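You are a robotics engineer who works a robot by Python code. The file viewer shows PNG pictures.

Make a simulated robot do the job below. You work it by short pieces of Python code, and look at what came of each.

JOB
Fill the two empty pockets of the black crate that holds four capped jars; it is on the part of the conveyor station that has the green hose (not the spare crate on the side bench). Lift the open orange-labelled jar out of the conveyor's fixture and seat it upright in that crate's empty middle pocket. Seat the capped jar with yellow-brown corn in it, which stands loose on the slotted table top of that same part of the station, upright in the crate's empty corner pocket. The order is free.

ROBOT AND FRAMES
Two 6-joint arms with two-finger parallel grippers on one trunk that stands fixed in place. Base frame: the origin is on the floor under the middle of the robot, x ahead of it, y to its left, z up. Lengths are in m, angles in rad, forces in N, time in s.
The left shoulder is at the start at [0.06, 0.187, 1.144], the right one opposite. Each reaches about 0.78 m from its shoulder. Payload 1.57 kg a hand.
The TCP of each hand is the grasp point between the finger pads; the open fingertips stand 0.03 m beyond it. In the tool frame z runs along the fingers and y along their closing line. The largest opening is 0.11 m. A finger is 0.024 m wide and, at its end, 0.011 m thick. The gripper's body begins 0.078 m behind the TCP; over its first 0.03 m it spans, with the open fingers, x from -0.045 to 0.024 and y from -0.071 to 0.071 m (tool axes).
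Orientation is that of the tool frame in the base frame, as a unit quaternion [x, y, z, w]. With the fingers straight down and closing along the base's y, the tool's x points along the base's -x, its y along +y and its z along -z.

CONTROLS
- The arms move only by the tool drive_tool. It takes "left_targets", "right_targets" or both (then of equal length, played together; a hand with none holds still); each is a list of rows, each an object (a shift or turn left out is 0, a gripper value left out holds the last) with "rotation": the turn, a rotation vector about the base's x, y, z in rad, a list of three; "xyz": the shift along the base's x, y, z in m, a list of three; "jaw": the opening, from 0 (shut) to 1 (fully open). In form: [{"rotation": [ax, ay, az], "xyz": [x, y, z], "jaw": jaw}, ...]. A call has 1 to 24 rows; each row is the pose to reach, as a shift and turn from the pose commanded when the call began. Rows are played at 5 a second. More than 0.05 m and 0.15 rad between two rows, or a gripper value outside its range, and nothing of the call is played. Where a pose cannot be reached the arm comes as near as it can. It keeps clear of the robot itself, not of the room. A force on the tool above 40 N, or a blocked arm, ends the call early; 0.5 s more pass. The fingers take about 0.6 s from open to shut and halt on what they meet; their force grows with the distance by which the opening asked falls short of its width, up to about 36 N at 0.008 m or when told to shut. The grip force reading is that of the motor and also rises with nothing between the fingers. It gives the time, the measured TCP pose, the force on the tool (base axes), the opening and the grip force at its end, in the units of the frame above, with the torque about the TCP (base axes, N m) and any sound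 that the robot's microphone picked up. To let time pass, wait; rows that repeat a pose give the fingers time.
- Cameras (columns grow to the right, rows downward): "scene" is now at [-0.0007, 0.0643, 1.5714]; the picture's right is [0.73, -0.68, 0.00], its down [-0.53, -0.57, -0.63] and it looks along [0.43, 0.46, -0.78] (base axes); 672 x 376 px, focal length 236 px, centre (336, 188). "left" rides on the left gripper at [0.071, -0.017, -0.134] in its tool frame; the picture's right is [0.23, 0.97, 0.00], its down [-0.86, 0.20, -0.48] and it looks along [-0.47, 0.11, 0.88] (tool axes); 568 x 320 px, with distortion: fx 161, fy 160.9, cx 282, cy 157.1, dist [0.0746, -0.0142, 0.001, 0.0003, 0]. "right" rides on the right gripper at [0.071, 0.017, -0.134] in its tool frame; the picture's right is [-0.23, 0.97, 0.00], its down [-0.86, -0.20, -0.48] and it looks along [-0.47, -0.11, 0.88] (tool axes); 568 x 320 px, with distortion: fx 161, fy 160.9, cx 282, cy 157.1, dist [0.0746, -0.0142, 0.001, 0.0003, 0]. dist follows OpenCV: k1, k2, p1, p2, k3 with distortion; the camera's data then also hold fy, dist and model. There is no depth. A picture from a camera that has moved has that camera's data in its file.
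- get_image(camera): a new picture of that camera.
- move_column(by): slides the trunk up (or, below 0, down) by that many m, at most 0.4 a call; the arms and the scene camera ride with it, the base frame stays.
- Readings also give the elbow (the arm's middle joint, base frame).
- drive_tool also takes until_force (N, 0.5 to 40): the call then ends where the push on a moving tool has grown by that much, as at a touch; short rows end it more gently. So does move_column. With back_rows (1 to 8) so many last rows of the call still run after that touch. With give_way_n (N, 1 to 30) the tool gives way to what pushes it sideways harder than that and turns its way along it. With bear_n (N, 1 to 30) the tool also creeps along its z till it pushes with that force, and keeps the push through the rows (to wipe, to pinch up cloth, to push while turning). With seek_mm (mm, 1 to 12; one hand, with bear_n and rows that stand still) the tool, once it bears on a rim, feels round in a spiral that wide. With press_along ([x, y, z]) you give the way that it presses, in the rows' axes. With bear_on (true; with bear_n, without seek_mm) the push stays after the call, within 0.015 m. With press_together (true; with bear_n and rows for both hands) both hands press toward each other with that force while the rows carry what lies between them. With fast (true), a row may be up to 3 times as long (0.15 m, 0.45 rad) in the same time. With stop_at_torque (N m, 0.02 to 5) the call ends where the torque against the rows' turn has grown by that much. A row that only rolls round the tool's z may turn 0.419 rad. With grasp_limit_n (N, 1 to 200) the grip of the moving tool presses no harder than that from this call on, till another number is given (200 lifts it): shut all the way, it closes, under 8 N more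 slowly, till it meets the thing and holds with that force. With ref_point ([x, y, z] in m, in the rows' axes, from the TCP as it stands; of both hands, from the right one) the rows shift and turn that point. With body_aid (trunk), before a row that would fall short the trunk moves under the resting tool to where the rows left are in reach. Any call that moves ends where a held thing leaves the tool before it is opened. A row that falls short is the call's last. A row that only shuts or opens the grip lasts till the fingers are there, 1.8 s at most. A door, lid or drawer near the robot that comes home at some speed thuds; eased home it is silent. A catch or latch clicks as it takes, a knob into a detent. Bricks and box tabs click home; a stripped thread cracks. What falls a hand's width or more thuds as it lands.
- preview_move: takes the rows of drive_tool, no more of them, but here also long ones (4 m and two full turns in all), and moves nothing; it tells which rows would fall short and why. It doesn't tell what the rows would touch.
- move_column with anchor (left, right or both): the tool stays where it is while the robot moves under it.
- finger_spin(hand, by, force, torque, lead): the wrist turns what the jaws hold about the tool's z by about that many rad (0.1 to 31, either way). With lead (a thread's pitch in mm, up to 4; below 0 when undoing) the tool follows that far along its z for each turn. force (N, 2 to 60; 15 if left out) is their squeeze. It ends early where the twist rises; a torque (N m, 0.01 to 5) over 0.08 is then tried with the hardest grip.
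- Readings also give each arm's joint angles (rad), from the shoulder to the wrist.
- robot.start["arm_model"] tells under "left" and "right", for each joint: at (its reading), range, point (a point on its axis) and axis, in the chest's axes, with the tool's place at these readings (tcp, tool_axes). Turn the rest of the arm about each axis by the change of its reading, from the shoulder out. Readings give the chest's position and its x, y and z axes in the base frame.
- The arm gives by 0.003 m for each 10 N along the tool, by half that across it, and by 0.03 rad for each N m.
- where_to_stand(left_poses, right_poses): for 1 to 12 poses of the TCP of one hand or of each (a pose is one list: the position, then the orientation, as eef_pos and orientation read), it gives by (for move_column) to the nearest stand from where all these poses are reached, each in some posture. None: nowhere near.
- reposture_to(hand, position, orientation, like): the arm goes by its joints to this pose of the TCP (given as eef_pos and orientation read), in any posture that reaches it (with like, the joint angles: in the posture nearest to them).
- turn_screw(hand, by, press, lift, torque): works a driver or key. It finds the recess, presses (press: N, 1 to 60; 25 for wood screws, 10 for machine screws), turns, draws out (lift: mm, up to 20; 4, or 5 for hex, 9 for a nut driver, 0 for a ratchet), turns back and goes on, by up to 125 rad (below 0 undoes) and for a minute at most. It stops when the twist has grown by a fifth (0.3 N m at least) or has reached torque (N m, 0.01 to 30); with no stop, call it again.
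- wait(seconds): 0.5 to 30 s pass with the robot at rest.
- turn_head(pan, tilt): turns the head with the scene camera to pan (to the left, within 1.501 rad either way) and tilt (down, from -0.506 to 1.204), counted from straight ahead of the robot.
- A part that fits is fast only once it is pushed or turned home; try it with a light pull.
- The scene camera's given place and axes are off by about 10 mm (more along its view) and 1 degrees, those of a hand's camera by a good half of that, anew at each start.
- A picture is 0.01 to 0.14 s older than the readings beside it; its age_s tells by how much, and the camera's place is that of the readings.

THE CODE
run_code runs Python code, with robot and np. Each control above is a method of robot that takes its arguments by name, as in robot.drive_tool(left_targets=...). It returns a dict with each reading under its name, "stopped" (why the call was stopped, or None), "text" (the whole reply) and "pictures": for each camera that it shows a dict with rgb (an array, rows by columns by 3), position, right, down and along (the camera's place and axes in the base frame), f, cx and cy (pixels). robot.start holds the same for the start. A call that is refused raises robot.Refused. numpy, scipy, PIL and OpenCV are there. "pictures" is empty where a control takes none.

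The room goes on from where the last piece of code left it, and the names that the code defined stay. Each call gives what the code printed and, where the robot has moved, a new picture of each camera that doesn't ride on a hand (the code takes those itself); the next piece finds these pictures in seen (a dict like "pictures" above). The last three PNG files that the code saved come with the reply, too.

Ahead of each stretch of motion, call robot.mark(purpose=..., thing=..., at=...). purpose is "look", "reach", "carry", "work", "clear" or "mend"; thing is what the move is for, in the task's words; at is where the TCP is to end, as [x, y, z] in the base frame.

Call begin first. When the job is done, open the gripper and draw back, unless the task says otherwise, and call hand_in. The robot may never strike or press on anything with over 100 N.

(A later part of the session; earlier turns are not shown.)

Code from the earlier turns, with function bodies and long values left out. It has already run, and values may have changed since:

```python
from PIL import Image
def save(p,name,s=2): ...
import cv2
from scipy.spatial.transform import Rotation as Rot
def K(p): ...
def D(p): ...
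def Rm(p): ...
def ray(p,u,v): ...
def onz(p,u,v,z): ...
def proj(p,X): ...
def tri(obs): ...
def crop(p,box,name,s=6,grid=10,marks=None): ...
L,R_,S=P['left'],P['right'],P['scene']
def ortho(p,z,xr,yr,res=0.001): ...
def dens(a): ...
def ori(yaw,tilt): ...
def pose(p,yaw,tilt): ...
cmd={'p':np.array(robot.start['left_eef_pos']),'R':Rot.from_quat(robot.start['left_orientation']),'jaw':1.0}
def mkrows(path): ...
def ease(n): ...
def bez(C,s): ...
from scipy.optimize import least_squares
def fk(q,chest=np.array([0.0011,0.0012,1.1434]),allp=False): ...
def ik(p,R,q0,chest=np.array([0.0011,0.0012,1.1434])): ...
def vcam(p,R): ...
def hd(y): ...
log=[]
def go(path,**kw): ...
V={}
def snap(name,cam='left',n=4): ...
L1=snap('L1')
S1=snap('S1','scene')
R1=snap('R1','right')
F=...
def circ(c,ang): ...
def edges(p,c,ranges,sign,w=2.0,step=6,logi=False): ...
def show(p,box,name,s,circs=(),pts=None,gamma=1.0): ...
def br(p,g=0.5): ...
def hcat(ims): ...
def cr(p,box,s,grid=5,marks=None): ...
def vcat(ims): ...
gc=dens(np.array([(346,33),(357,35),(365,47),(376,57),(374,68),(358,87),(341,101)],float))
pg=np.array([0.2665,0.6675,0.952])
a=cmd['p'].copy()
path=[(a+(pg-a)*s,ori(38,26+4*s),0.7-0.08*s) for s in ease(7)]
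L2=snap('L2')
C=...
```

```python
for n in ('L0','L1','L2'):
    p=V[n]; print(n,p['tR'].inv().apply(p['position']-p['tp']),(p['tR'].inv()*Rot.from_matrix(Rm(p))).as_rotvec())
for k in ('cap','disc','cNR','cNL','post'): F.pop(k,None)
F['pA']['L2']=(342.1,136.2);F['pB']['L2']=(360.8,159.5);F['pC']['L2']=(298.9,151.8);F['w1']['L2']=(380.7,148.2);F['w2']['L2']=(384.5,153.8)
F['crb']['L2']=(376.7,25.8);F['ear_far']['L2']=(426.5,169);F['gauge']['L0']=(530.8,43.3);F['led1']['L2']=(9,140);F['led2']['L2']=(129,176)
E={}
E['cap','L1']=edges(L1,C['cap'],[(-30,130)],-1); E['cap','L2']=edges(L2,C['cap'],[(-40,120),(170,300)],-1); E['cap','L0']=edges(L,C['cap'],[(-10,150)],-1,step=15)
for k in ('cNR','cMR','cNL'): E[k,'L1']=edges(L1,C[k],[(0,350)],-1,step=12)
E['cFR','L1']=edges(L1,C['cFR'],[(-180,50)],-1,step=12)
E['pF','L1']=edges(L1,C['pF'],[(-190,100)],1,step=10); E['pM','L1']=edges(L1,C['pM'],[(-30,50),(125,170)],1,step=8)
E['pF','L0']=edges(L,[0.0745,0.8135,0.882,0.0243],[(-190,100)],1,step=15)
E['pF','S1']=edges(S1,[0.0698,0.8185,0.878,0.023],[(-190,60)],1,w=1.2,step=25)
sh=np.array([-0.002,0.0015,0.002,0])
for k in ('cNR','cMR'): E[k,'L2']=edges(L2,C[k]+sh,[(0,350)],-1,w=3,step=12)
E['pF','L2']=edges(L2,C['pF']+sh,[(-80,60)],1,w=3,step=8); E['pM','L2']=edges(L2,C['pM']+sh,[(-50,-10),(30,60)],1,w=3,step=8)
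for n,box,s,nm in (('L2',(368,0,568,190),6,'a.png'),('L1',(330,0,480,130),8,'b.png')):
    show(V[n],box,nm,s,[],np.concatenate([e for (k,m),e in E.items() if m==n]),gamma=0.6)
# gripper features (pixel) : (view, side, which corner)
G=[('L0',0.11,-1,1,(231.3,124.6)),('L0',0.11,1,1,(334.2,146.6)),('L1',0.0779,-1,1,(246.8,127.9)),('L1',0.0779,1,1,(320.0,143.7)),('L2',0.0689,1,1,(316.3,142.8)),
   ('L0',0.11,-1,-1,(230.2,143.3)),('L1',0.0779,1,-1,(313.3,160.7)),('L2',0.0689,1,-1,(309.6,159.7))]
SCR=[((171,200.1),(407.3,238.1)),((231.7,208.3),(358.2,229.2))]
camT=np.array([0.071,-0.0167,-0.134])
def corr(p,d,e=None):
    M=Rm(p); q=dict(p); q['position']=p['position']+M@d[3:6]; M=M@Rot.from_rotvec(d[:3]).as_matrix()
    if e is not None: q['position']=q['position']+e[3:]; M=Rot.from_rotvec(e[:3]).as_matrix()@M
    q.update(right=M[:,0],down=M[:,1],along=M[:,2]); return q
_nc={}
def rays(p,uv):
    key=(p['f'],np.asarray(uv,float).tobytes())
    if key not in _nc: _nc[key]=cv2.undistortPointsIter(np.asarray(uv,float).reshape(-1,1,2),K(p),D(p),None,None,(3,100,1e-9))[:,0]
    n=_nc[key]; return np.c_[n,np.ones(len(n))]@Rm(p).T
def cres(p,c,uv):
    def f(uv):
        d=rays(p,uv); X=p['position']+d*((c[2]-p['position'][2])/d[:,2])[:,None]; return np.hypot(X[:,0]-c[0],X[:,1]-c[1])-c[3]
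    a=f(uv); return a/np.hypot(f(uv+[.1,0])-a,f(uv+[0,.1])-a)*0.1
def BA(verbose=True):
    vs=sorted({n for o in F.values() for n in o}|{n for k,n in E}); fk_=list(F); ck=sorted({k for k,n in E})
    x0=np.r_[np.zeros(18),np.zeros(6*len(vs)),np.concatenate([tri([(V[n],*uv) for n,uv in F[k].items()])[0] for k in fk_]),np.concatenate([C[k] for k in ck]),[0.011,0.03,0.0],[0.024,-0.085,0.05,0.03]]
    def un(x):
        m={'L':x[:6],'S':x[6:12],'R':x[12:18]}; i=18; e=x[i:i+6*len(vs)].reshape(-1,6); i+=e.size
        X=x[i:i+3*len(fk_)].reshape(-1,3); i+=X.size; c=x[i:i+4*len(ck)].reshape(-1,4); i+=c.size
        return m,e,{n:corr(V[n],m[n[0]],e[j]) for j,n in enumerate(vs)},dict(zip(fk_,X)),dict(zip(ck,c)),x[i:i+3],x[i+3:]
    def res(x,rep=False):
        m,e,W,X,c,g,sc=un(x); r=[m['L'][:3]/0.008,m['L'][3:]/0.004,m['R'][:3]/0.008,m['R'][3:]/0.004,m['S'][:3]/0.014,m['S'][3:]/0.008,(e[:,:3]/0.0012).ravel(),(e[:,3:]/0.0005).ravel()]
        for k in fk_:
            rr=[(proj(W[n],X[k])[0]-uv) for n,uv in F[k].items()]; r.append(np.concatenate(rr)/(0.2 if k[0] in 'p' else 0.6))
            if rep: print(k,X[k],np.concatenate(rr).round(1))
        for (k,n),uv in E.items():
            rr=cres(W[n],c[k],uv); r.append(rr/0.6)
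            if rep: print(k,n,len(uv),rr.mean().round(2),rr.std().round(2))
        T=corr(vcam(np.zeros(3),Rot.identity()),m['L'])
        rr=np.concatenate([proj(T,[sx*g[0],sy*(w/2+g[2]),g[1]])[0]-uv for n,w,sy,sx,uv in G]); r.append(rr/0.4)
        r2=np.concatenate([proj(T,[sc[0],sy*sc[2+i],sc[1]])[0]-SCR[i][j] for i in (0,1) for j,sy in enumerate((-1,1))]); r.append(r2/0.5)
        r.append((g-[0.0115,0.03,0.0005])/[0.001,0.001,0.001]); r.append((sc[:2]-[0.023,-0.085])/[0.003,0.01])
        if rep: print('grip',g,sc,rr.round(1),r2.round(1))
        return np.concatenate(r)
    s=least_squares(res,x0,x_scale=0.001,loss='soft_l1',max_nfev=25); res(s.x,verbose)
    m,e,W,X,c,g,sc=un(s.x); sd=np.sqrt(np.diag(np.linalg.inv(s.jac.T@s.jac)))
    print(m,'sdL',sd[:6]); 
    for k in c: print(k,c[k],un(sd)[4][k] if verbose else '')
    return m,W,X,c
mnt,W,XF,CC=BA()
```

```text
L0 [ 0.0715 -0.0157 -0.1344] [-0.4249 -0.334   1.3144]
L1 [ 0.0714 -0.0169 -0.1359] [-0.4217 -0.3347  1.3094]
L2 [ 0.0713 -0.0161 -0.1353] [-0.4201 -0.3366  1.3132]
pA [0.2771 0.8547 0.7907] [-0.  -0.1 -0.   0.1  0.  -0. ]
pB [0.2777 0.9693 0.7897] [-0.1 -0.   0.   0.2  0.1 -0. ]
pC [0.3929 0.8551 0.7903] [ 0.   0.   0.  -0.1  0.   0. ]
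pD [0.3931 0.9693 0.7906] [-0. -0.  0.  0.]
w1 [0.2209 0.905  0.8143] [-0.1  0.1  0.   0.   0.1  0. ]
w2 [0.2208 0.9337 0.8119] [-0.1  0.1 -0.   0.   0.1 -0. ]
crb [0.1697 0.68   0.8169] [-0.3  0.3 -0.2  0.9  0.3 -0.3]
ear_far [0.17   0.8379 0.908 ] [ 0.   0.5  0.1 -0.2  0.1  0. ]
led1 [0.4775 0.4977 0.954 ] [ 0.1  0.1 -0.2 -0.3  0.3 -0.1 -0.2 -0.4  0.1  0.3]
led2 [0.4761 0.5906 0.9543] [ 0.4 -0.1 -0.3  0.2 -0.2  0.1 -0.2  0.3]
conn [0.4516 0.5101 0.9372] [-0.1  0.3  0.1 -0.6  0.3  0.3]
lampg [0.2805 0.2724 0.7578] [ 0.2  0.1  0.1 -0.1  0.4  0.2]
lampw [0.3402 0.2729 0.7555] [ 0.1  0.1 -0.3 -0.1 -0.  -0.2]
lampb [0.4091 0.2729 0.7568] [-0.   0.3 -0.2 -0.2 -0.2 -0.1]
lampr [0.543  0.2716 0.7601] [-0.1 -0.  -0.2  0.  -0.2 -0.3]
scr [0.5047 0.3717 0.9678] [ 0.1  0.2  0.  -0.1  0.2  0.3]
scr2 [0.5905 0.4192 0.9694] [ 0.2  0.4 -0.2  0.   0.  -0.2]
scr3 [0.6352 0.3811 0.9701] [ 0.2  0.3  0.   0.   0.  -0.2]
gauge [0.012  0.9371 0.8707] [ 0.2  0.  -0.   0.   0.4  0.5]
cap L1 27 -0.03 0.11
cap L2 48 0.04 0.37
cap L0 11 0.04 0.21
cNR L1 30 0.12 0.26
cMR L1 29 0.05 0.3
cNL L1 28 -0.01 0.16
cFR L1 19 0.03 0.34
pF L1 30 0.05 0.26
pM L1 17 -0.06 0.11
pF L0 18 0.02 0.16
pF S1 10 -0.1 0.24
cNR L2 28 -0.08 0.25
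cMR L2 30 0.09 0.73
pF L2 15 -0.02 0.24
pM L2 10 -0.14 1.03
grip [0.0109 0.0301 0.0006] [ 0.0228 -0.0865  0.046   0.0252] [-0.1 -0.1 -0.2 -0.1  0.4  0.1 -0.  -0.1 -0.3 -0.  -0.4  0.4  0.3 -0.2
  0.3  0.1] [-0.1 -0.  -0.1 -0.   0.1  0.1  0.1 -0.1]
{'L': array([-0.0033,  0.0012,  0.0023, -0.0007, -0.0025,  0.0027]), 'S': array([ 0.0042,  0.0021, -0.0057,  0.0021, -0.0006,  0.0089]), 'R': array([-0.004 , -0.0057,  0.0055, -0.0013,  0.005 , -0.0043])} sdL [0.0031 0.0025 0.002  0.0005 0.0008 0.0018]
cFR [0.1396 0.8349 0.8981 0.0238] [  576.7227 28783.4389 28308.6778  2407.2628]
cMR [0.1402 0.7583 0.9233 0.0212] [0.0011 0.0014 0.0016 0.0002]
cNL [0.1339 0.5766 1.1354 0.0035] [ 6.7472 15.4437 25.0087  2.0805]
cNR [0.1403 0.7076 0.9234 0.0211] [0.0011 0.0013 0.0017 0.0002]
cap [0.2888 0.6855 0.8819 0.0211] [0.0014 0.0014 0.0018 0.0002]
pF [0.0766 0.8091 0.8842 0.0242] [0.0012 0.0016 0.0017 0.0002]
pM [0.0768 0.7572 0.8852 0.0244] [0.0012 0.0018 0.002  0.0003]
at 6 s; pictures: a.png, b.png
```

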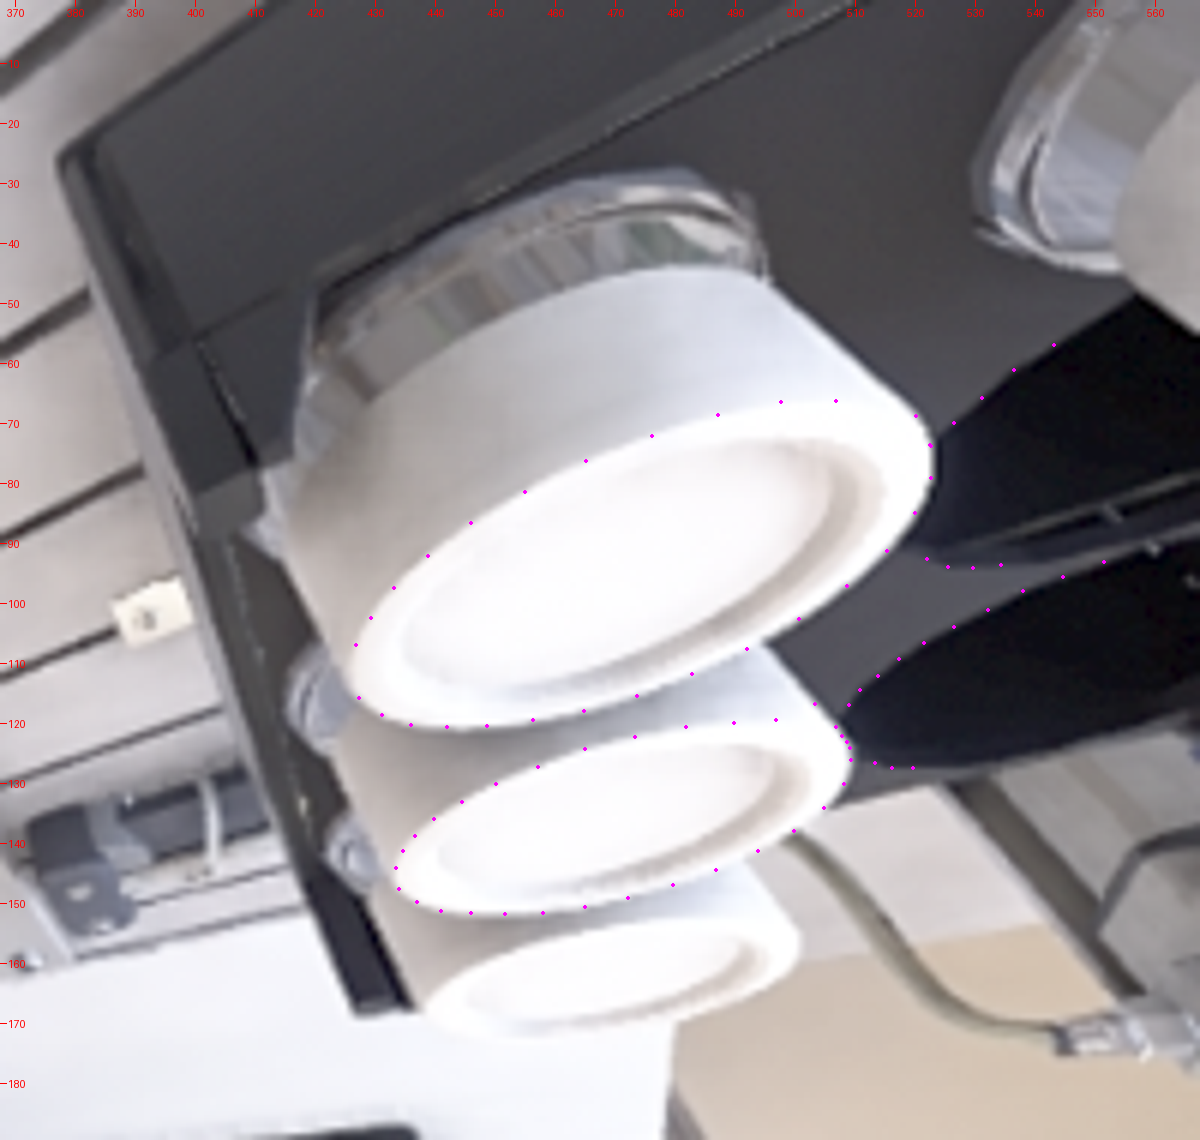

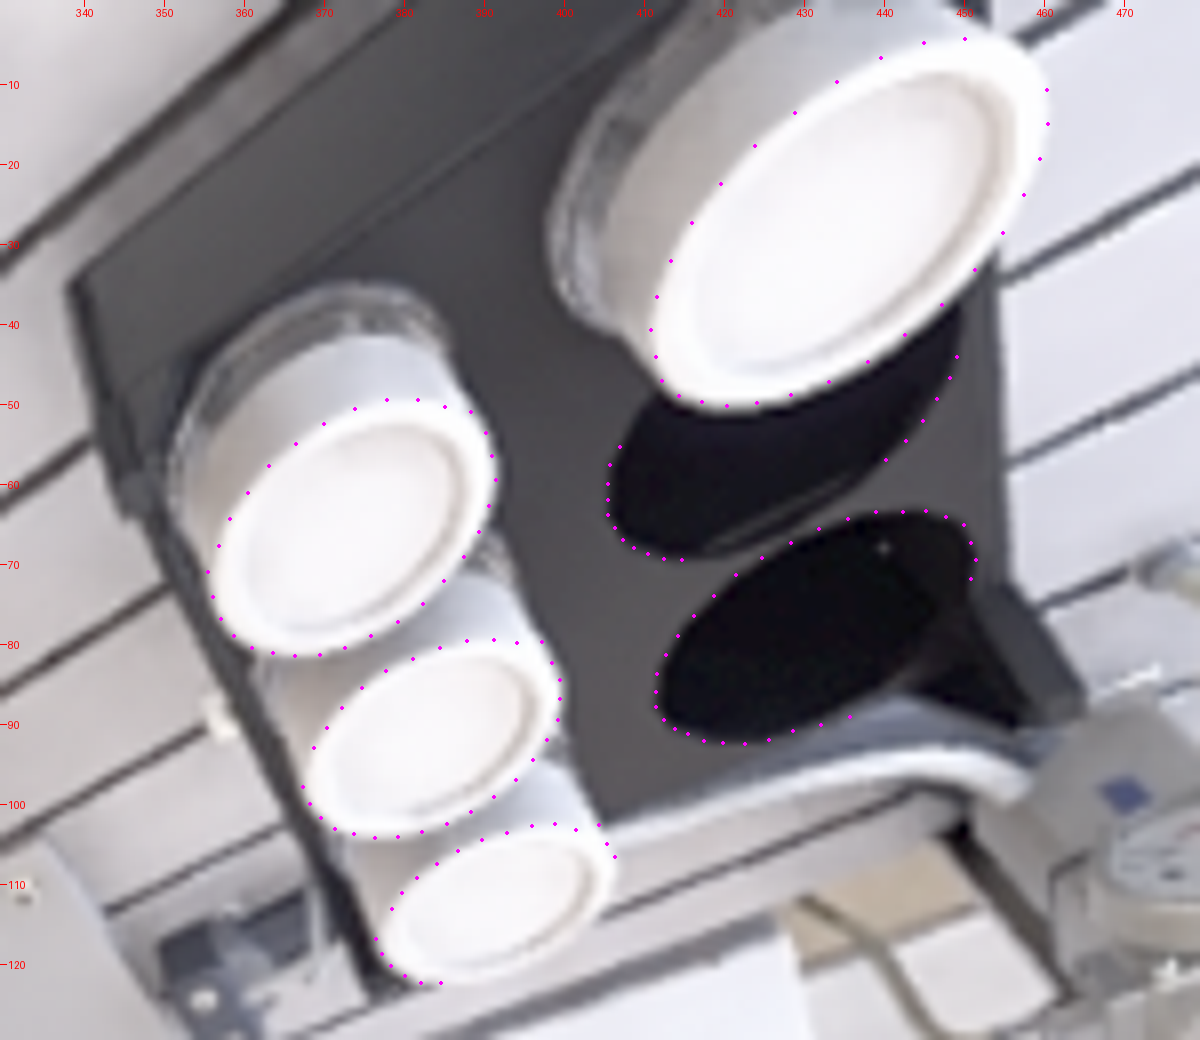

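```python
for k in (('cFR','L1'),('cNL','L1')): E.pop(k)
for k in ('cap','cNR','cMR','pF','pM'): C[k]=CC[k]
gp=np.array([0.2888,0.6855,0.8885])-0.010*hd(38)
a=cmd['p'].copy()
path=[(bez([a,gp+[0,0,0.035],gp],s),ori(38,30),0.62) for s in ease(6)]
path+=[(gp,ori(38,30),0.0)]
robot.mark(purpose='reach',thing='capped jar with yellow-brown corn',at=[float(v) for v in gp])
r=go(path,grasp_limit_n=22)
L3=snap('L3'); save(L3,'a.png'); crop(L3,(225,70,345,200),'b.png',8,5)
```

```text
stopped None t 8.9
  left_eef_pos [0.2812, 0.6796, 0.8892]
  left_force [-0.1, 0.1, 1.2]
  left_ft_torque [-0.07, -0.04, 0.0]
  left_width 0.0428
  left_grasp_force 21.1
  left_joint angles [1.279, 0.958, 0.0, 1.525, 0.946, 0.363, -1.466]
  chest position [0.0005, 0.0021, 1.1433]
  err [0.0003 0.0003 0.0007] [-0.0011  0.0009  0.0011]
["left joints allow a turn about the tool's z of: [1.571, -4.538]"]
at 9 s; pictures: scene, a.png, b.png
```

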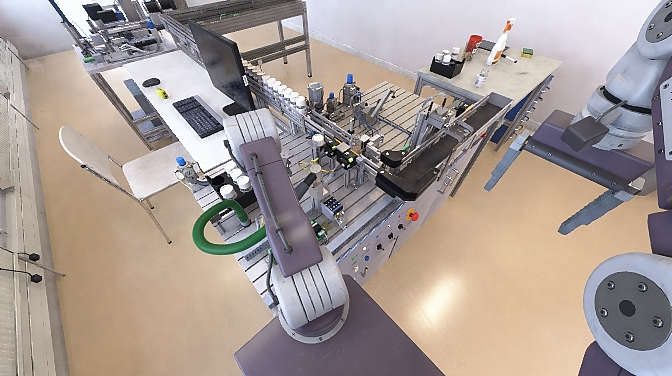

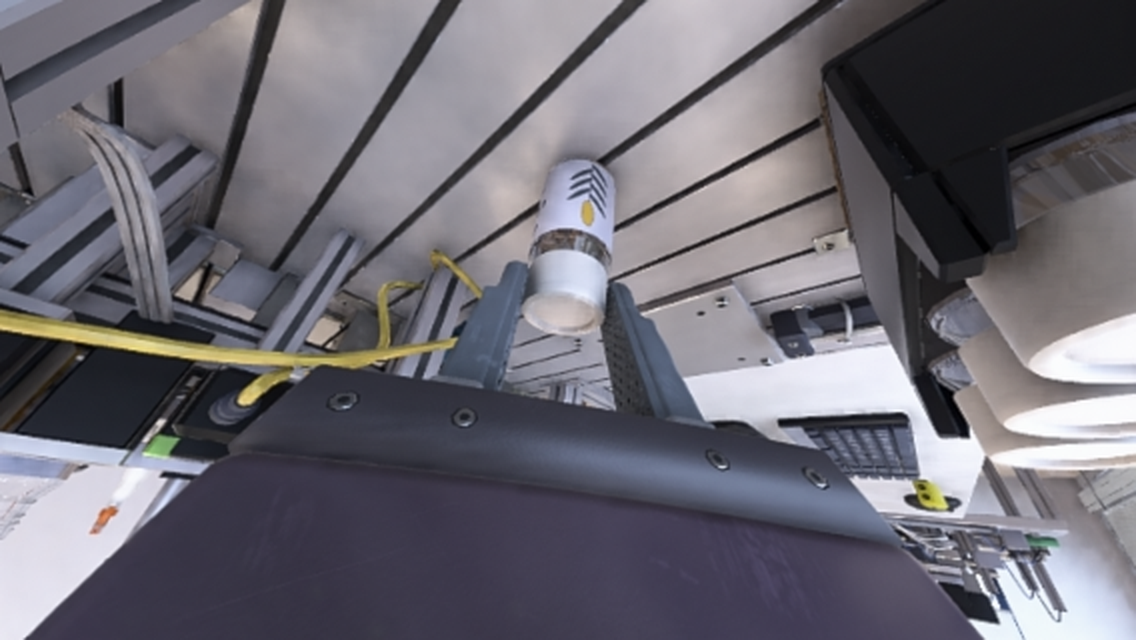

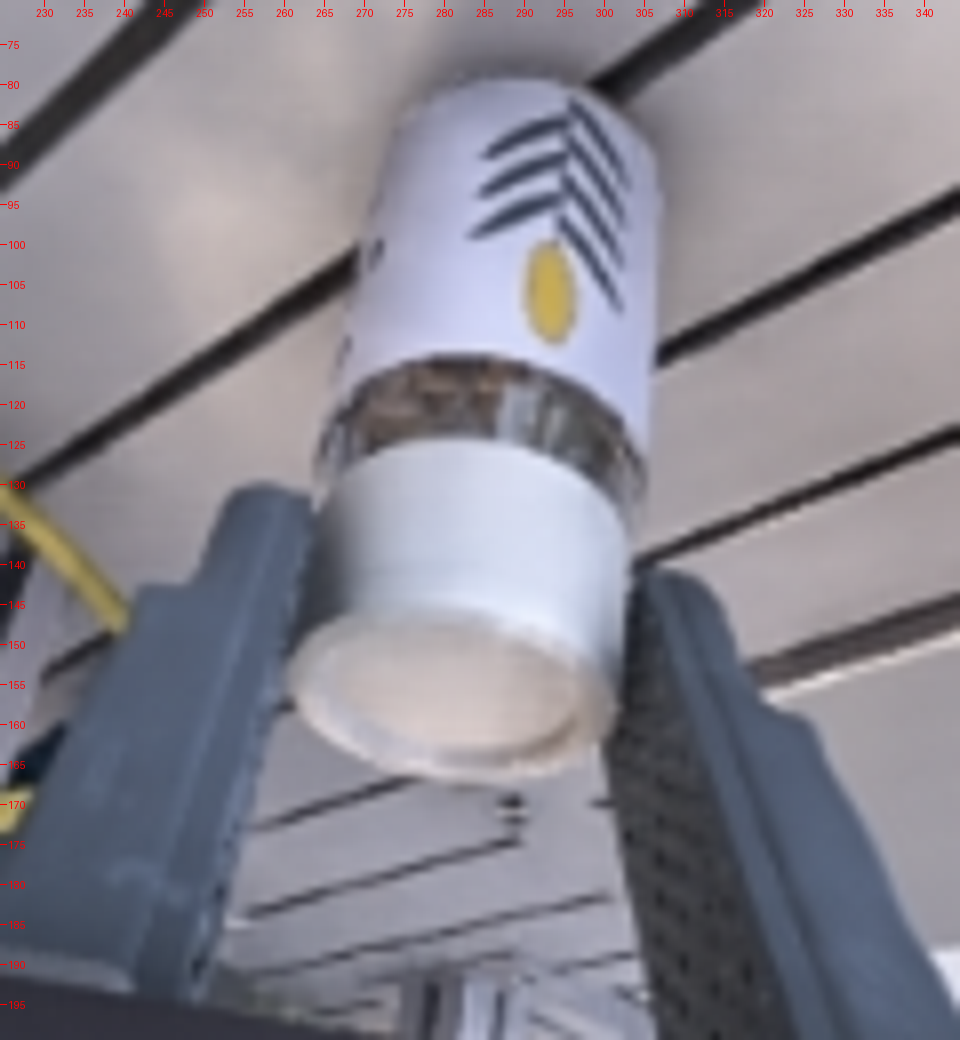

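```python
W3=corr(L3,mnt['L'])
def fitc(p,uv,c0,free):
    c0=np.array(c0,float)
    def f(x):
        c=c0.copy(); c[free]=x; return cres(p,c,uv)
    s=least_squares(f,c0[free],x_scale=0.001,loss='soft_l1',f_scale=0.4); c=c0.copy(); c[free]=s.x; return c,s.fun.std()
ct=np.array(CC['cap']); e=edges(W3,ct,[(-30,100)],-1); ct3,sd=fitc(W3,e,ct,[0,1]); print('top',ct3,sd)
cb=np.array([ct[0],ct[1],0.783,0.023])
for n,p in (('L1',W['L1']),('L2',W['L2']),('L3',W3)):
    e=edges(p,cb,[(160,270)],-1,w=2.5); print(n,fitc(p,e,cb,[2]),fitc(p,e,cb,[2,3]))
cs=[ct,cb,[ct[0],ct[1],0.8445,0.023],[ct[0],ct[1],0.856,0.0215],[ct[0],ct[1],0.815,0.023]]
show(W3,(245,70,325,180),'a.png',10,cs)
show(W['L2'],(250,55,325,145),'b.png',10,cs)
def along(ctrl,n):
    # smooth B-spline through control polygon, eased by arc length
    from scipy.interpolate import BSpline
    c=np.array(ctrl,float);k=min(3,len(c)-1);t=np.r_[np.zeros(k),np.linspace(0,1,len(c)-k+1),np.ones(k)]
    Pn=BSpline(t,c,k)(np.linspace(0,1,600)); s=np.r_[0,np.cumsum(np.linalg.norm(np.diff(Pn,axis=0),axis=1))]; s/=s[-1]
    e=ease(n); return np.stack([np.interp(e,s,Pn[:,i]) for i in range(3)],1),e
def ss(s,a,b): t=np.clip((s-a)/(b-a),0,1); return t*t*(3-2*t)
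def ls(s,a,b): return float(np.clip((s-a)/(b-a),0,1))
hv=np.array([0.0768,0.809,1.02])-0.010*hd(110)
a=cmd['p'].copy()
Pn,e=along([a,a+[0,0,0.07],a+[-0.01,0.005,0.165],(a+hv)/2*[1,1,0]+[0,0,1.075],hv+[0.0,0,0.055],hv],20)
path=[(p,ori(38+72*(0.5*ss(s,0.15,0.95)+0.5*ls(s,0.15,0.95)),30),0.0) for p,s in zip(Pn,e)]
q=np.array(log[-1]['left_joint angles'])
for p,R,j in path:
    q,er=ik(p,R,q); print(p,round(p[2]-0.107,3),q.round(2),round(er,4))
print(robot.preview_move(left_targets=mkrows(path))['text'])
```

```text
top [0.2887 0.6848 0.8819 0.0211] 0.5667744984726775
L1 (array([0.2888, 0.6855, 0.7858, 0.023 ]), np.float64(0.49766810357961183)) (array([0.2888, 0.6855, 0.7867, 0.0233]), np.float64(0.496803086677917))
L2 (array([0.2888, 0.6855, 0.7854, 0.023 ]), np.float64(0.18857859469861796)) (array([0.2888, 0.6855, 0.7859, 0.0232]), np.float64(0.18667783322345868))
L3 (array([0.2888, 0.6855, 0.7845, 0.023 ]), np.float64(0.209785681086505)) (array([0.2888, 0.6855, 0.7848, 0.0232]), np.float64(0.20857816541026508))
[0.2809 0.6793 0.8912] 0.784 [ 1.28  0.97 -0.    1.51  0.94  0.37 -1.45] 0.0
[0.2809 0.6794 0.8989] 0.792 [ 1.28  0.95 -0.    1.52  0.91  0.38 -1.42] 0.0
[0.2807 0.6794 0.9114] 0.804 [ 1.28  0.92 -0.    1.52  0.86  0.39 -1.37] 0.0
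[0.2802 0.6797 0.9281] 0.821 [ 1.28  0.88  0.    1.52  0.79  0.42 -1.3 ] 0.0
[0.2792 0.6803 0.9486] 0.842 [ 1.28  0.83 -0.    1.52  0.72  0.45 -1.22] 0.0
[0.2769 0.6815 0.9721] 0.865 [ 1.28  0.77 -0.    1.53  0.63  0.46 -1.07] 0.0
[0.2723 0.6841 0.9979] 0.891 [ 1.27  0.71 -0.    1.54  0.51  0.47 -0.87] 0.0
[0.2634 0.6893 1.0243] 0.917 [ 1.26  0.65  0.    1.53  0.37  0.49 -0.63] 0.0
[0.247  0.6991 1.0468] 0.94 [ 1.27  0.62 -0.    1.49  0.22  0.53 -0.38] 0.0
[0.2241 0.7129 1.0608] 0.954 [ 1.29  0.61 -0.    1.44  0.09  0.57 -0.16] 0.0
[0.1988 0.7282 1.0678] 0.961 [ 1.31  0.63 -0.    1.38 -0.03  0.61  0.05] 0.0
[0.1736 0.7435 1.0711] 0.964 [ 1.34  0.66 -0.    1.31 -0.12  0.66  0.23] 0.0
[0.1493 0.7581 1.0727] 0.966 [ 1.36  0.71  0.    1.21 -0.19  0.72  0.37] 0.0
[0.1268 0.7716 1.0716] 0.965 [ 1.39  0.77 -0.    1.11 -0.24  0.78  0.47] 0.0
[0.107  0.7835 1.0664] 0.959 [ 1.41  0.83 -0.    1.02 -0.27  0.83  0.53] 0.0
[0.092  0.7925 1.0559] 0.949 [ 1.43  0.89 -0.    0.95 -0.29  0.85  0.58] 0.0
[0.0838 0.7975 1.0423] 0.935 [ 1.44  0.93  0.    0.92 -0.31  0.85  0.62] 0.0
[0.0809 0.7992 1.0304] 0.923 [ 1.45  0.95 -0.    0.93 -0.32  0.82  0.64] 0.0
[0.0803 0.7996 1.0227] 0.916 [ 1.45  0.96  0.    0.94 -0.32  0.8   0.65] 0.0
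[0.0802 0.7996 1.02  ] 0.913 [ 1.45  0.96 -0.    0.94 -0.33  0.79  0.65] 0.0
every row is in reach
at 9 s; pictures: scene, a.png, b.png
```

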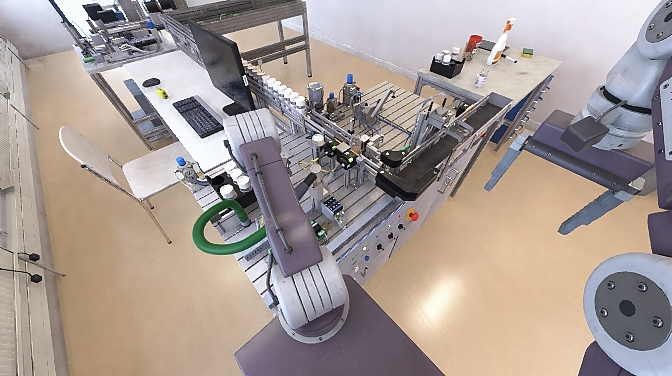

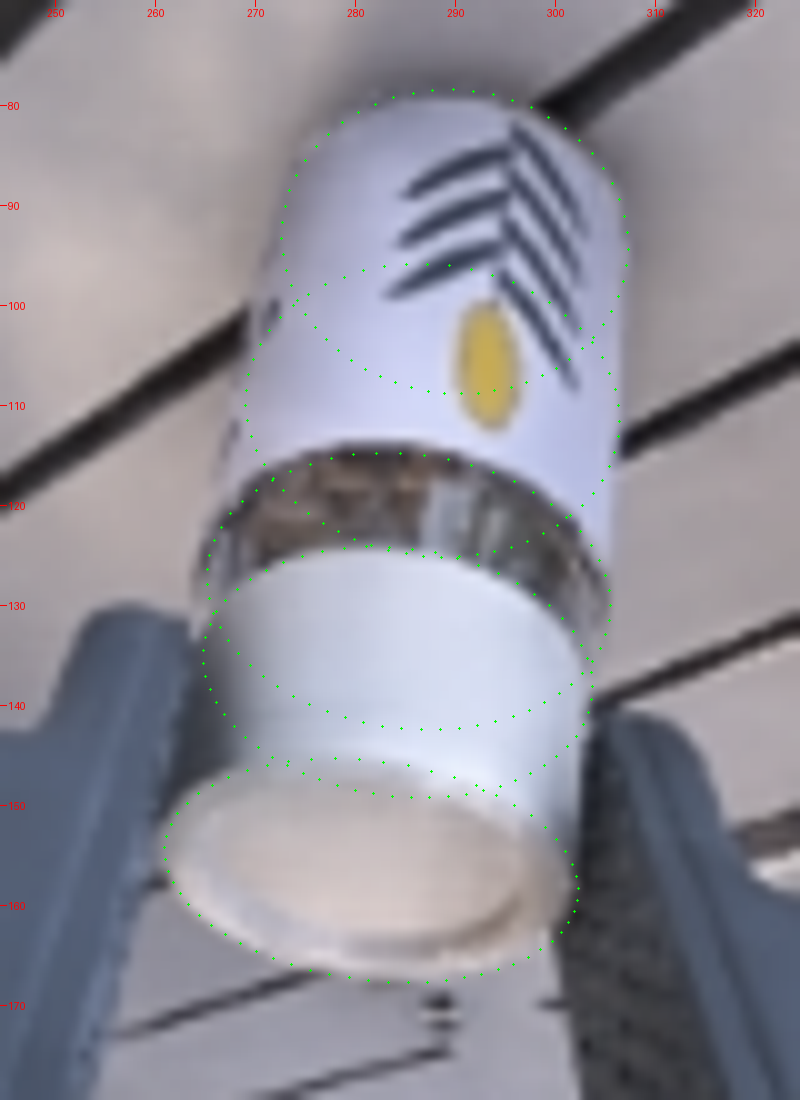

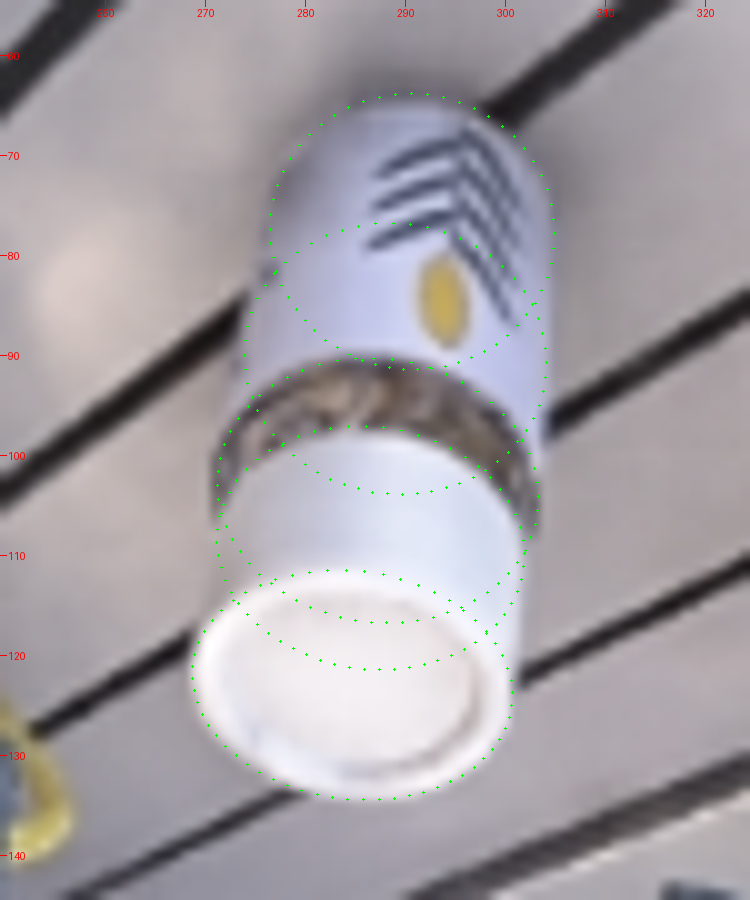

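```python
robot.mark(purpose='carry',thing="capped corn jar to the crate's empty corner pocket",at=[0.080,0.800,0.930])
r=go(path)
L4=snap('L4'); S4=snap('S4','scene'); W4=corr(L4,mnt['L'])
save(L4,'a.png'); show(W4,(225,30,355,180),'b.png',8,[C['pF'],C['pM'],C['cMR']],gamma=0.6)
```

```text
stopped stopped in row 8 (left hand): the held thing left the tool; the commanded pose is now the measured one t 10.9
  left_eef_pos [0.2685, 0.6848, 1.009]
  left_force [-0.7, -0.1, -0.3]
  left_ft_torque [-0.01, -0.01, -0.05]
  left_width 0.0217
  left_grasp_force 0.1
  left_joint angles [1.264, 0.672, 0.0, 1.55, 0.457, 0.475, -0.782]
  chest position [0.0014, 0.0026, 1.143]
  err [ 0.1883 -0.1148 -0.011 ] [ 0.0001  0.0003 -1.0768]
["left joints allow a turn about the tool's z of: [2.269, -3.665]", 'stopped in row 8 (left hand): the held thing left the tool; the commanded pose is now the measured one']
at 11 s; pictures: scene, a.png, b.png
```

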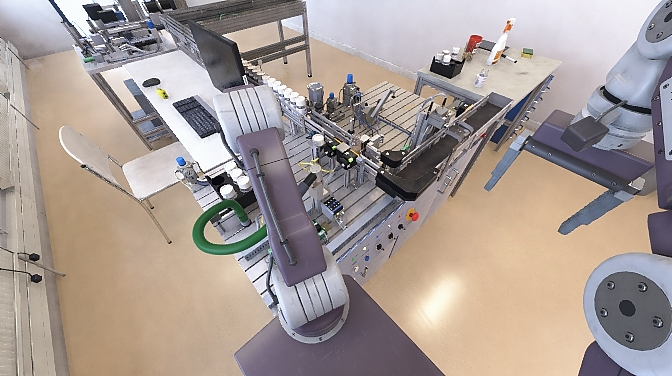

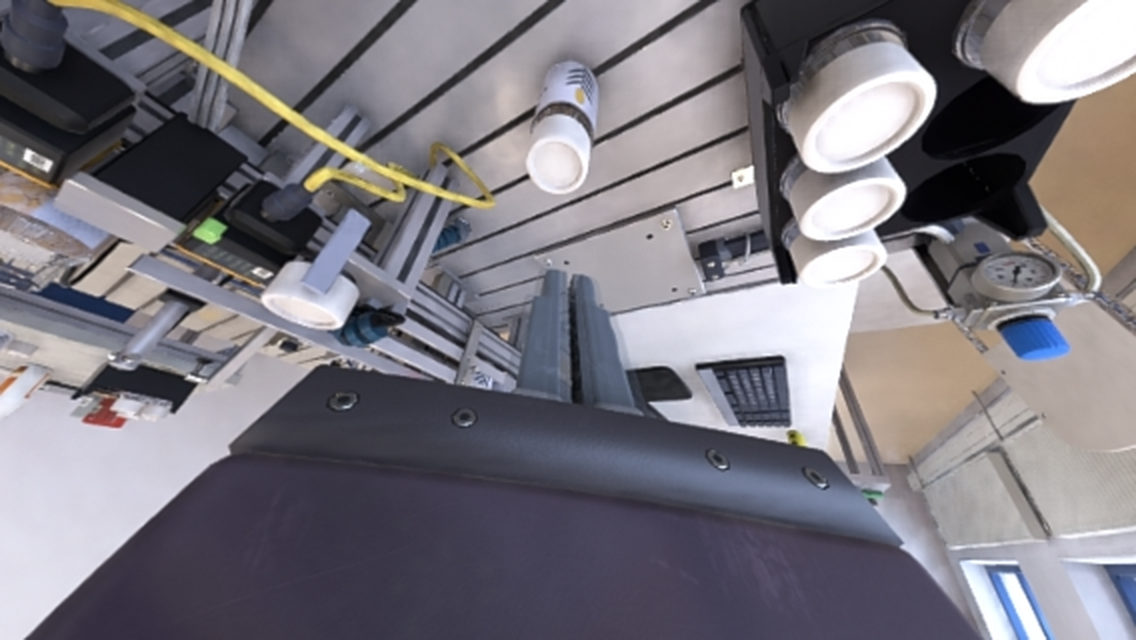

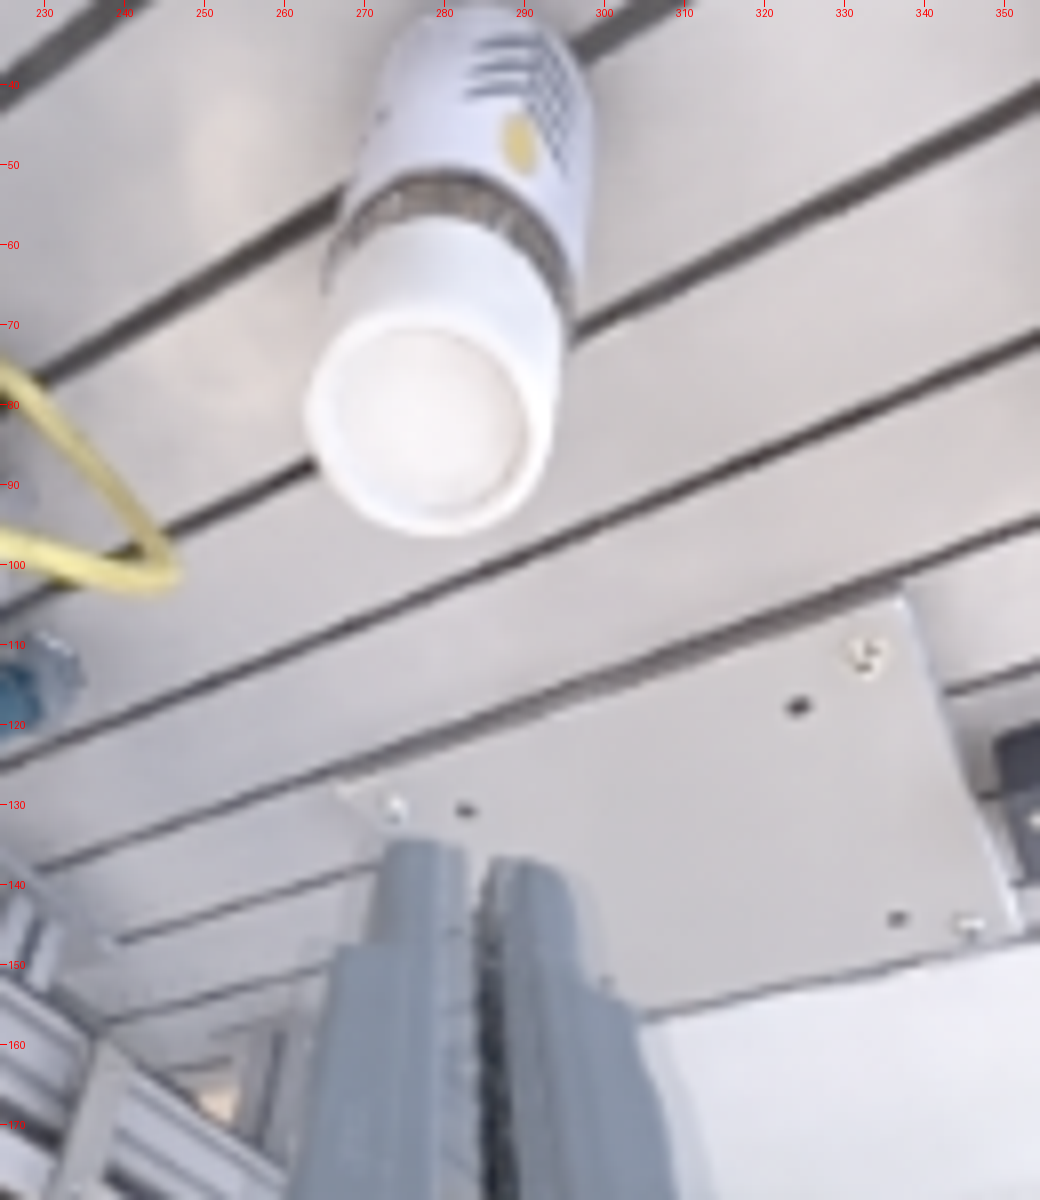

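```python
print(log[-1]['text']); print(log[-2]['text'])
L4=snap('L4'); W4=corr(L4,mnt['L'])
print(proj(W4,[XF['pA'],XF['pB'],XF['pC']]))
e=edges(W4,ct,[(-30,130),(190,290)],-1,w=3); print(fitc(W4,e,ct,[0,1]),fitc(W4,e,ct,[0,1,2]),ct)
show(W4,(245,20,325,110),'a.png',10,cs)
crop(L4,(250,120,330,215),'b.png',10,5)
show(W4,(360,0,568,160),'c.png',6,[C['pF'],C['pM'],C['cMR'],C['cNR']],gamma=0.6)
```

```text
t: 10.9
left_eef_pos: [0.2685, 0.6848, 1.009]
left_orientation: [-0.395, 0.881, 0.106, 0.236]
left_force: [-0.7, -0.1, -0.3]
left_ft_torque: [-0.01, -0.01, -0.05]
left_width: 0.0217
left_grasp_force: 0.1
left_joint angles: [1.264, 0.672, 0.0, 1.55, 0.457, 0.475, -0.782]
left_elbow: [0.1205, 0.3805, 1.3472]
right_eef_pos: [0.4059, 0.0173, 1.254]
right_orientation: [0.0, 1.0, -0.001, -0.001]
right_force: [-0.5, 0.3, 0.2]
right_ft_torque: [0.02, -0.01, 0.03]
right_width: 0.1099
right_grasp_force: 0.0
right_joint angles: [-0.529, 0.579, 0.0, 0.572, 0.0, 1.99, 0.529]
right_elbow: [0.219, -0.0938, 1.3657]
left joints allow a turn about the tool's z of: [2.269, -3.665]
trunk travel left (down, up): [-0.672, 0.318]
chest position: [0.0014, 0.0026, 1.143]
chest axes: [[1.0, 0.0, -0.0007], [0.0, 1.0, -0.0022], [0.0007, 0.0022, 1.0]]
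head pan, tilt: [0.824, 0.888]
stopped in row 8 (left hand): the held thing left the tool; the commanded pose is now the measured one
t: 8.9
left_eef_pos: [0.2812, 0.6796, 0.8892]
left_orientation: [-0.315, 0.913, 0.084, 0.244]
left_force: [-0.1, 0.1, 1.2]
left_ft_torque: [-0.07, -0.04, 0.0]
left_width: 0.0428
left_grasp_force: 21.1
left_joint angles: [1.279, 0.958, 0.0, 1.525, 0.946, 0.363, -1.466]
left_elbow: [0.1341, 0.4296, 1.2791]
right_eef_pos: [0.4049, 0.0165, 1.2535]
right_orientation: [0.0, 1.0, -0.001, -0.001]
right_force: [-0.2, 0.8, 0.6]
right_ft_torque: [0.01, 0.01, 0.03]
right_width: 0.1099
right_grasp_force: 0.2
right_joint angles: [-0.529, 0.578, 0.0, 0.574, 0.0, 1.99, 0.529]
right_elbow: [0.221, -0.0941, 1.3639]
left joints allow a turn about the tool's z of: [1.571, -4.538]
trunk travel left (down, up): [-0.672, 0.318]
chest position: [0.0005, 0.0021, 1.1433]
chest axes: [[1.0, 0.0, -0.0007], [0.0, 1.0, -0.0019], [0.0007, 0.0019, 1.0]]
head pan, tilt: [0.824, 0.888]
[[323.9562 117.8979]
 [336.319  144.3761]
 [282.4896 130.84  ]]
(array([0.2892, 0.6828, 0.8819, 0.0211]), np.float64(1.9203708215713047)) (array([0.2895, 0.683 , 0.8814, 0.0211]), np.float64(1.9206211850474812)) [0.2888 0.6855 0.8819 0.0211]
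at 11 s; pictures: a.png, b.png, c.png
```

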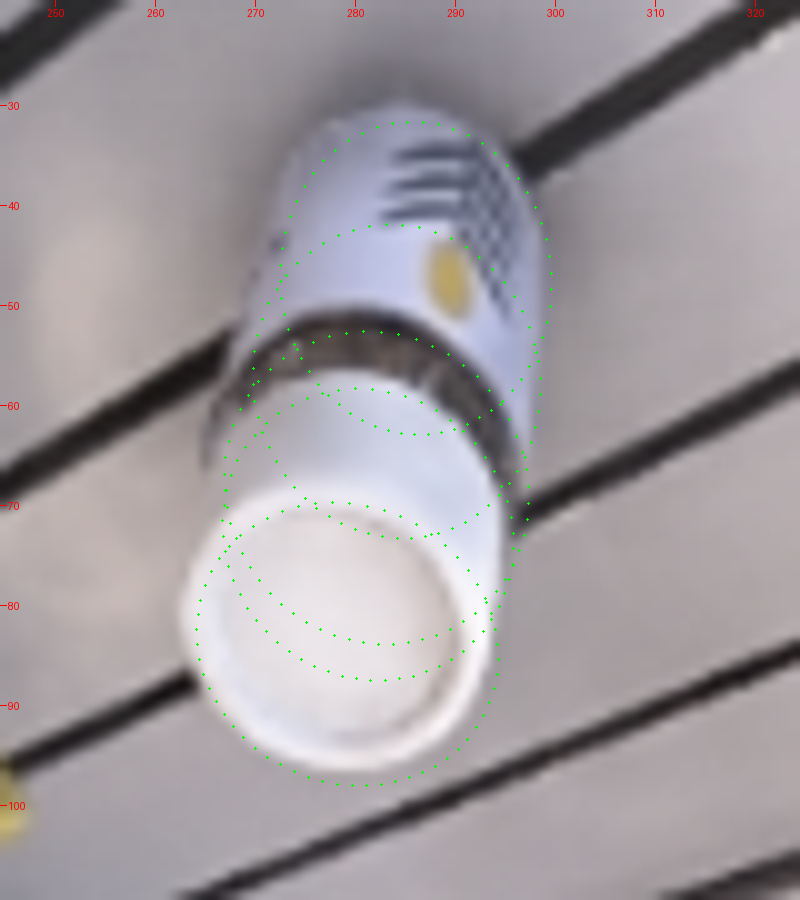

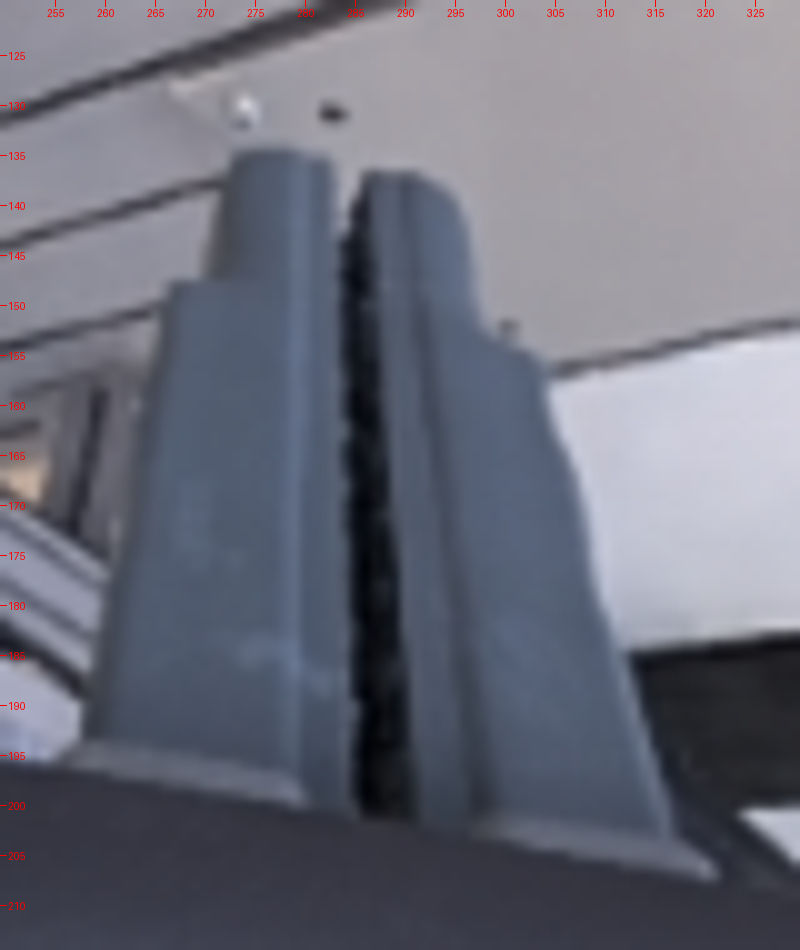

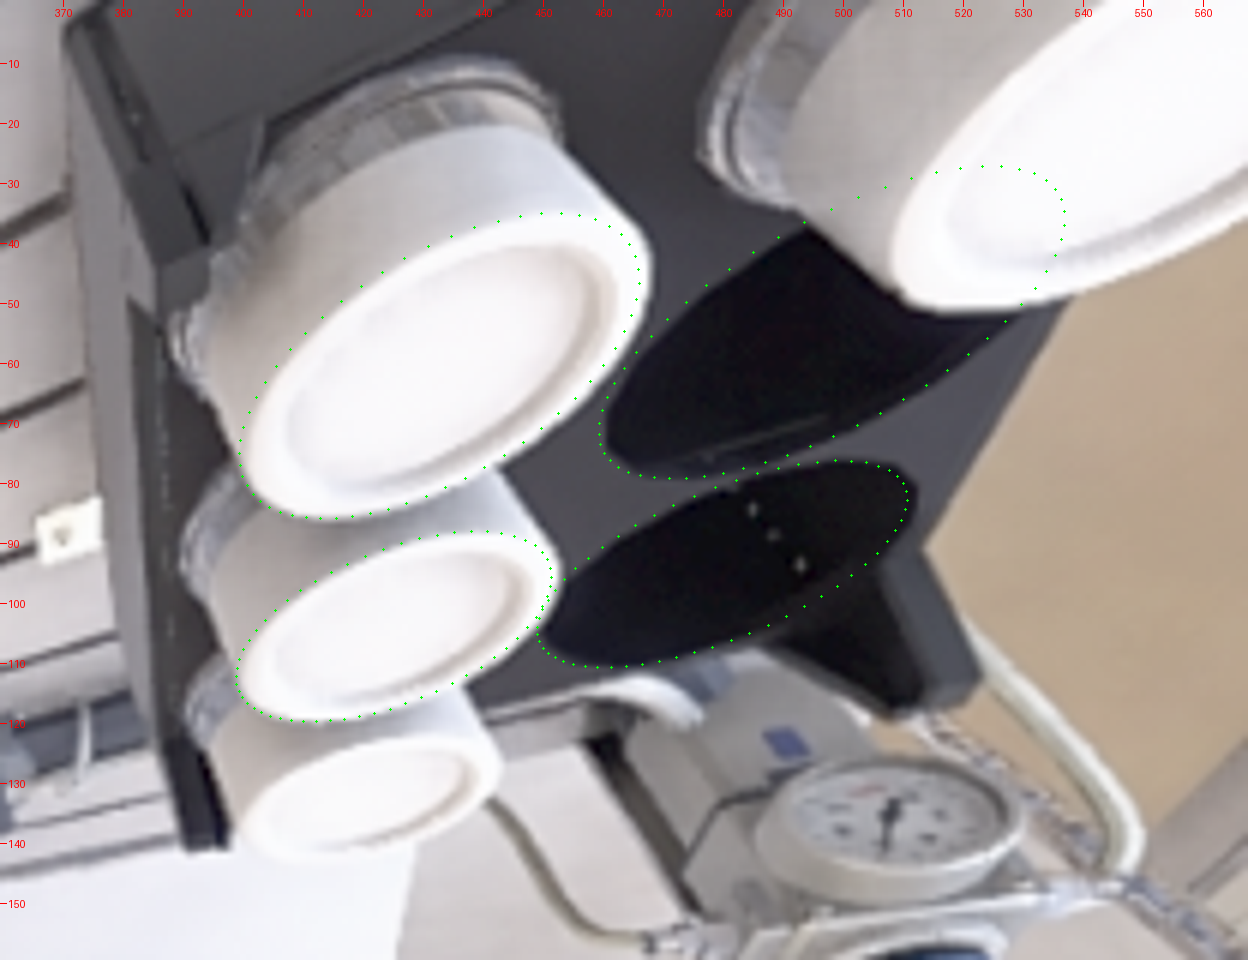

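```python
c4=np.array([0.2892,0.6828,0.8819,0.0211])
e=edges(W4,c4,[(-30,130),(190,290)],-1,w=1.5); c4,sd=fitc(W4,e,c4,[0,1]); print(c4,sd,fitc(W4,e,c4,[0,1,2]))
def oncyl(p,uv,c,r):
    d=ray(p,*uv);o=p['position']-[c[0],c[1],0];A=d[0]**2+d[1]**2;B=o[:2]@d[:2];Cq=o[:2]@o[:2]-r*r
    t=(-B-np.sqrt(B*B-A*Cq))/A;X=o+t*d;return np.degrees(np.arctan2(X[1],X[0])),X[2]
print(oncyl(W['L1'],(290.6,72),ct,.0233),oncyl(W['L2'],(293.8,84.6),ct,.0233),oncyl(W3,(293.2,106),ct3,.0233),oncyl(W4,(289.4,47.4),c4,.0233))
T=corr(vcam(np.zeros(3),Rot.identity()),mnt['L'])
def onx(uv,x=0.0112):
    d=ray(T,*uv); return T['position']+d*(x-T['position'][0])/d[0]
for uv in [(282.7,135.3),(285.8,136.5),(273,135),(295.5,139.5),(270.5,147.5),(297.5,151.5),(266.3,148),(303.5,155),(258,193),(316.5,203)]: print(uv,onx(uv))
# cap lower edge
for n,p,c in (('L2',W['L2'],ct),('L3',W3,ct3),('L4',W4,c4)):
    c0=[c[0],c[1],0.856,0.0215]; e=edges(p,c0,[(150,290)],-1,w=1.5); print(n,fitc(p,e,c0,[2,3]))
    c0=[c[0],c[1],0.844,0.023]; e=edges(p,c0,[(150,290)],1,w=1.5); print(n,'label',fitc(p,e,c0,[2,3]))
crop(L3,(245,110,325,175),'a.png',14,5)
```

```text
[0.2891 0.6823 0.8819 0.0211] 0.16644879050414194 (array([0.2892, 0.6824, 0.8817, 0.0211]), np.float64(0.16650383995271403))
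(np.float64(-148.17088112667827), np.float64(0.8300421872750521)) (np.float64(-148.39189887829713), np.float64(0.8304938054232818)) (np.float64(-148.36366917282137), np.float64(0.8302967852815576)) (np.float64(-147.37900258395348), np.float64(0.830166248540933))
(282.7, 135.3) [ 0.0112 -0.0021  0.0304]
(285.8, 136.5) [0.0112 0.0013 0.0289]
(273, 135) [ 0.0112 -0.0123  0.0254]
(295.5, 139.5) [0.0112 0.0117 0.0262]
(270.5, 147.5) [ 0.0112 -0.0132 -0.0047]
(297.5, 151.5) [ 0.0112  0.0113 -0.0017]
(266.3, 148) [ 0.0112 -0.0167 -0.0073]
(303.5, 155) [ 0.0112  0.0163 -0.0063]
(258, 193) [ 0.0112 -0.0166 -0.0633]
(316.5, 203) [ 0.0112  0.0165 -0.0632]
L2 (array([0.2888, 0.6855, 0.8566, 0.0213]), np.float64(0.17054435101557605))
L2 label (array([0.2888, 0.6855, 0.8434, 0.0226]), np.float64(0.17635915838321203))
L3 (array([0.2887, 0.6848, 0.856 , 0.0208]), np.float64(0.15142957744679653))
L3 label (array([0.2887, 0.6848, 0.8429, 0.0223]), np.float64(0.3113120764546339))
L4 (array([0.2891, 0.6823, 0.8569, 0.0215]), np.float64(0.1503612376381624))
L4 label (array([0.2891, 0.6823, 0.8441, 0.0229]), np.float64(0.12138531659062866))
at 11 s; pictures: a.png
```

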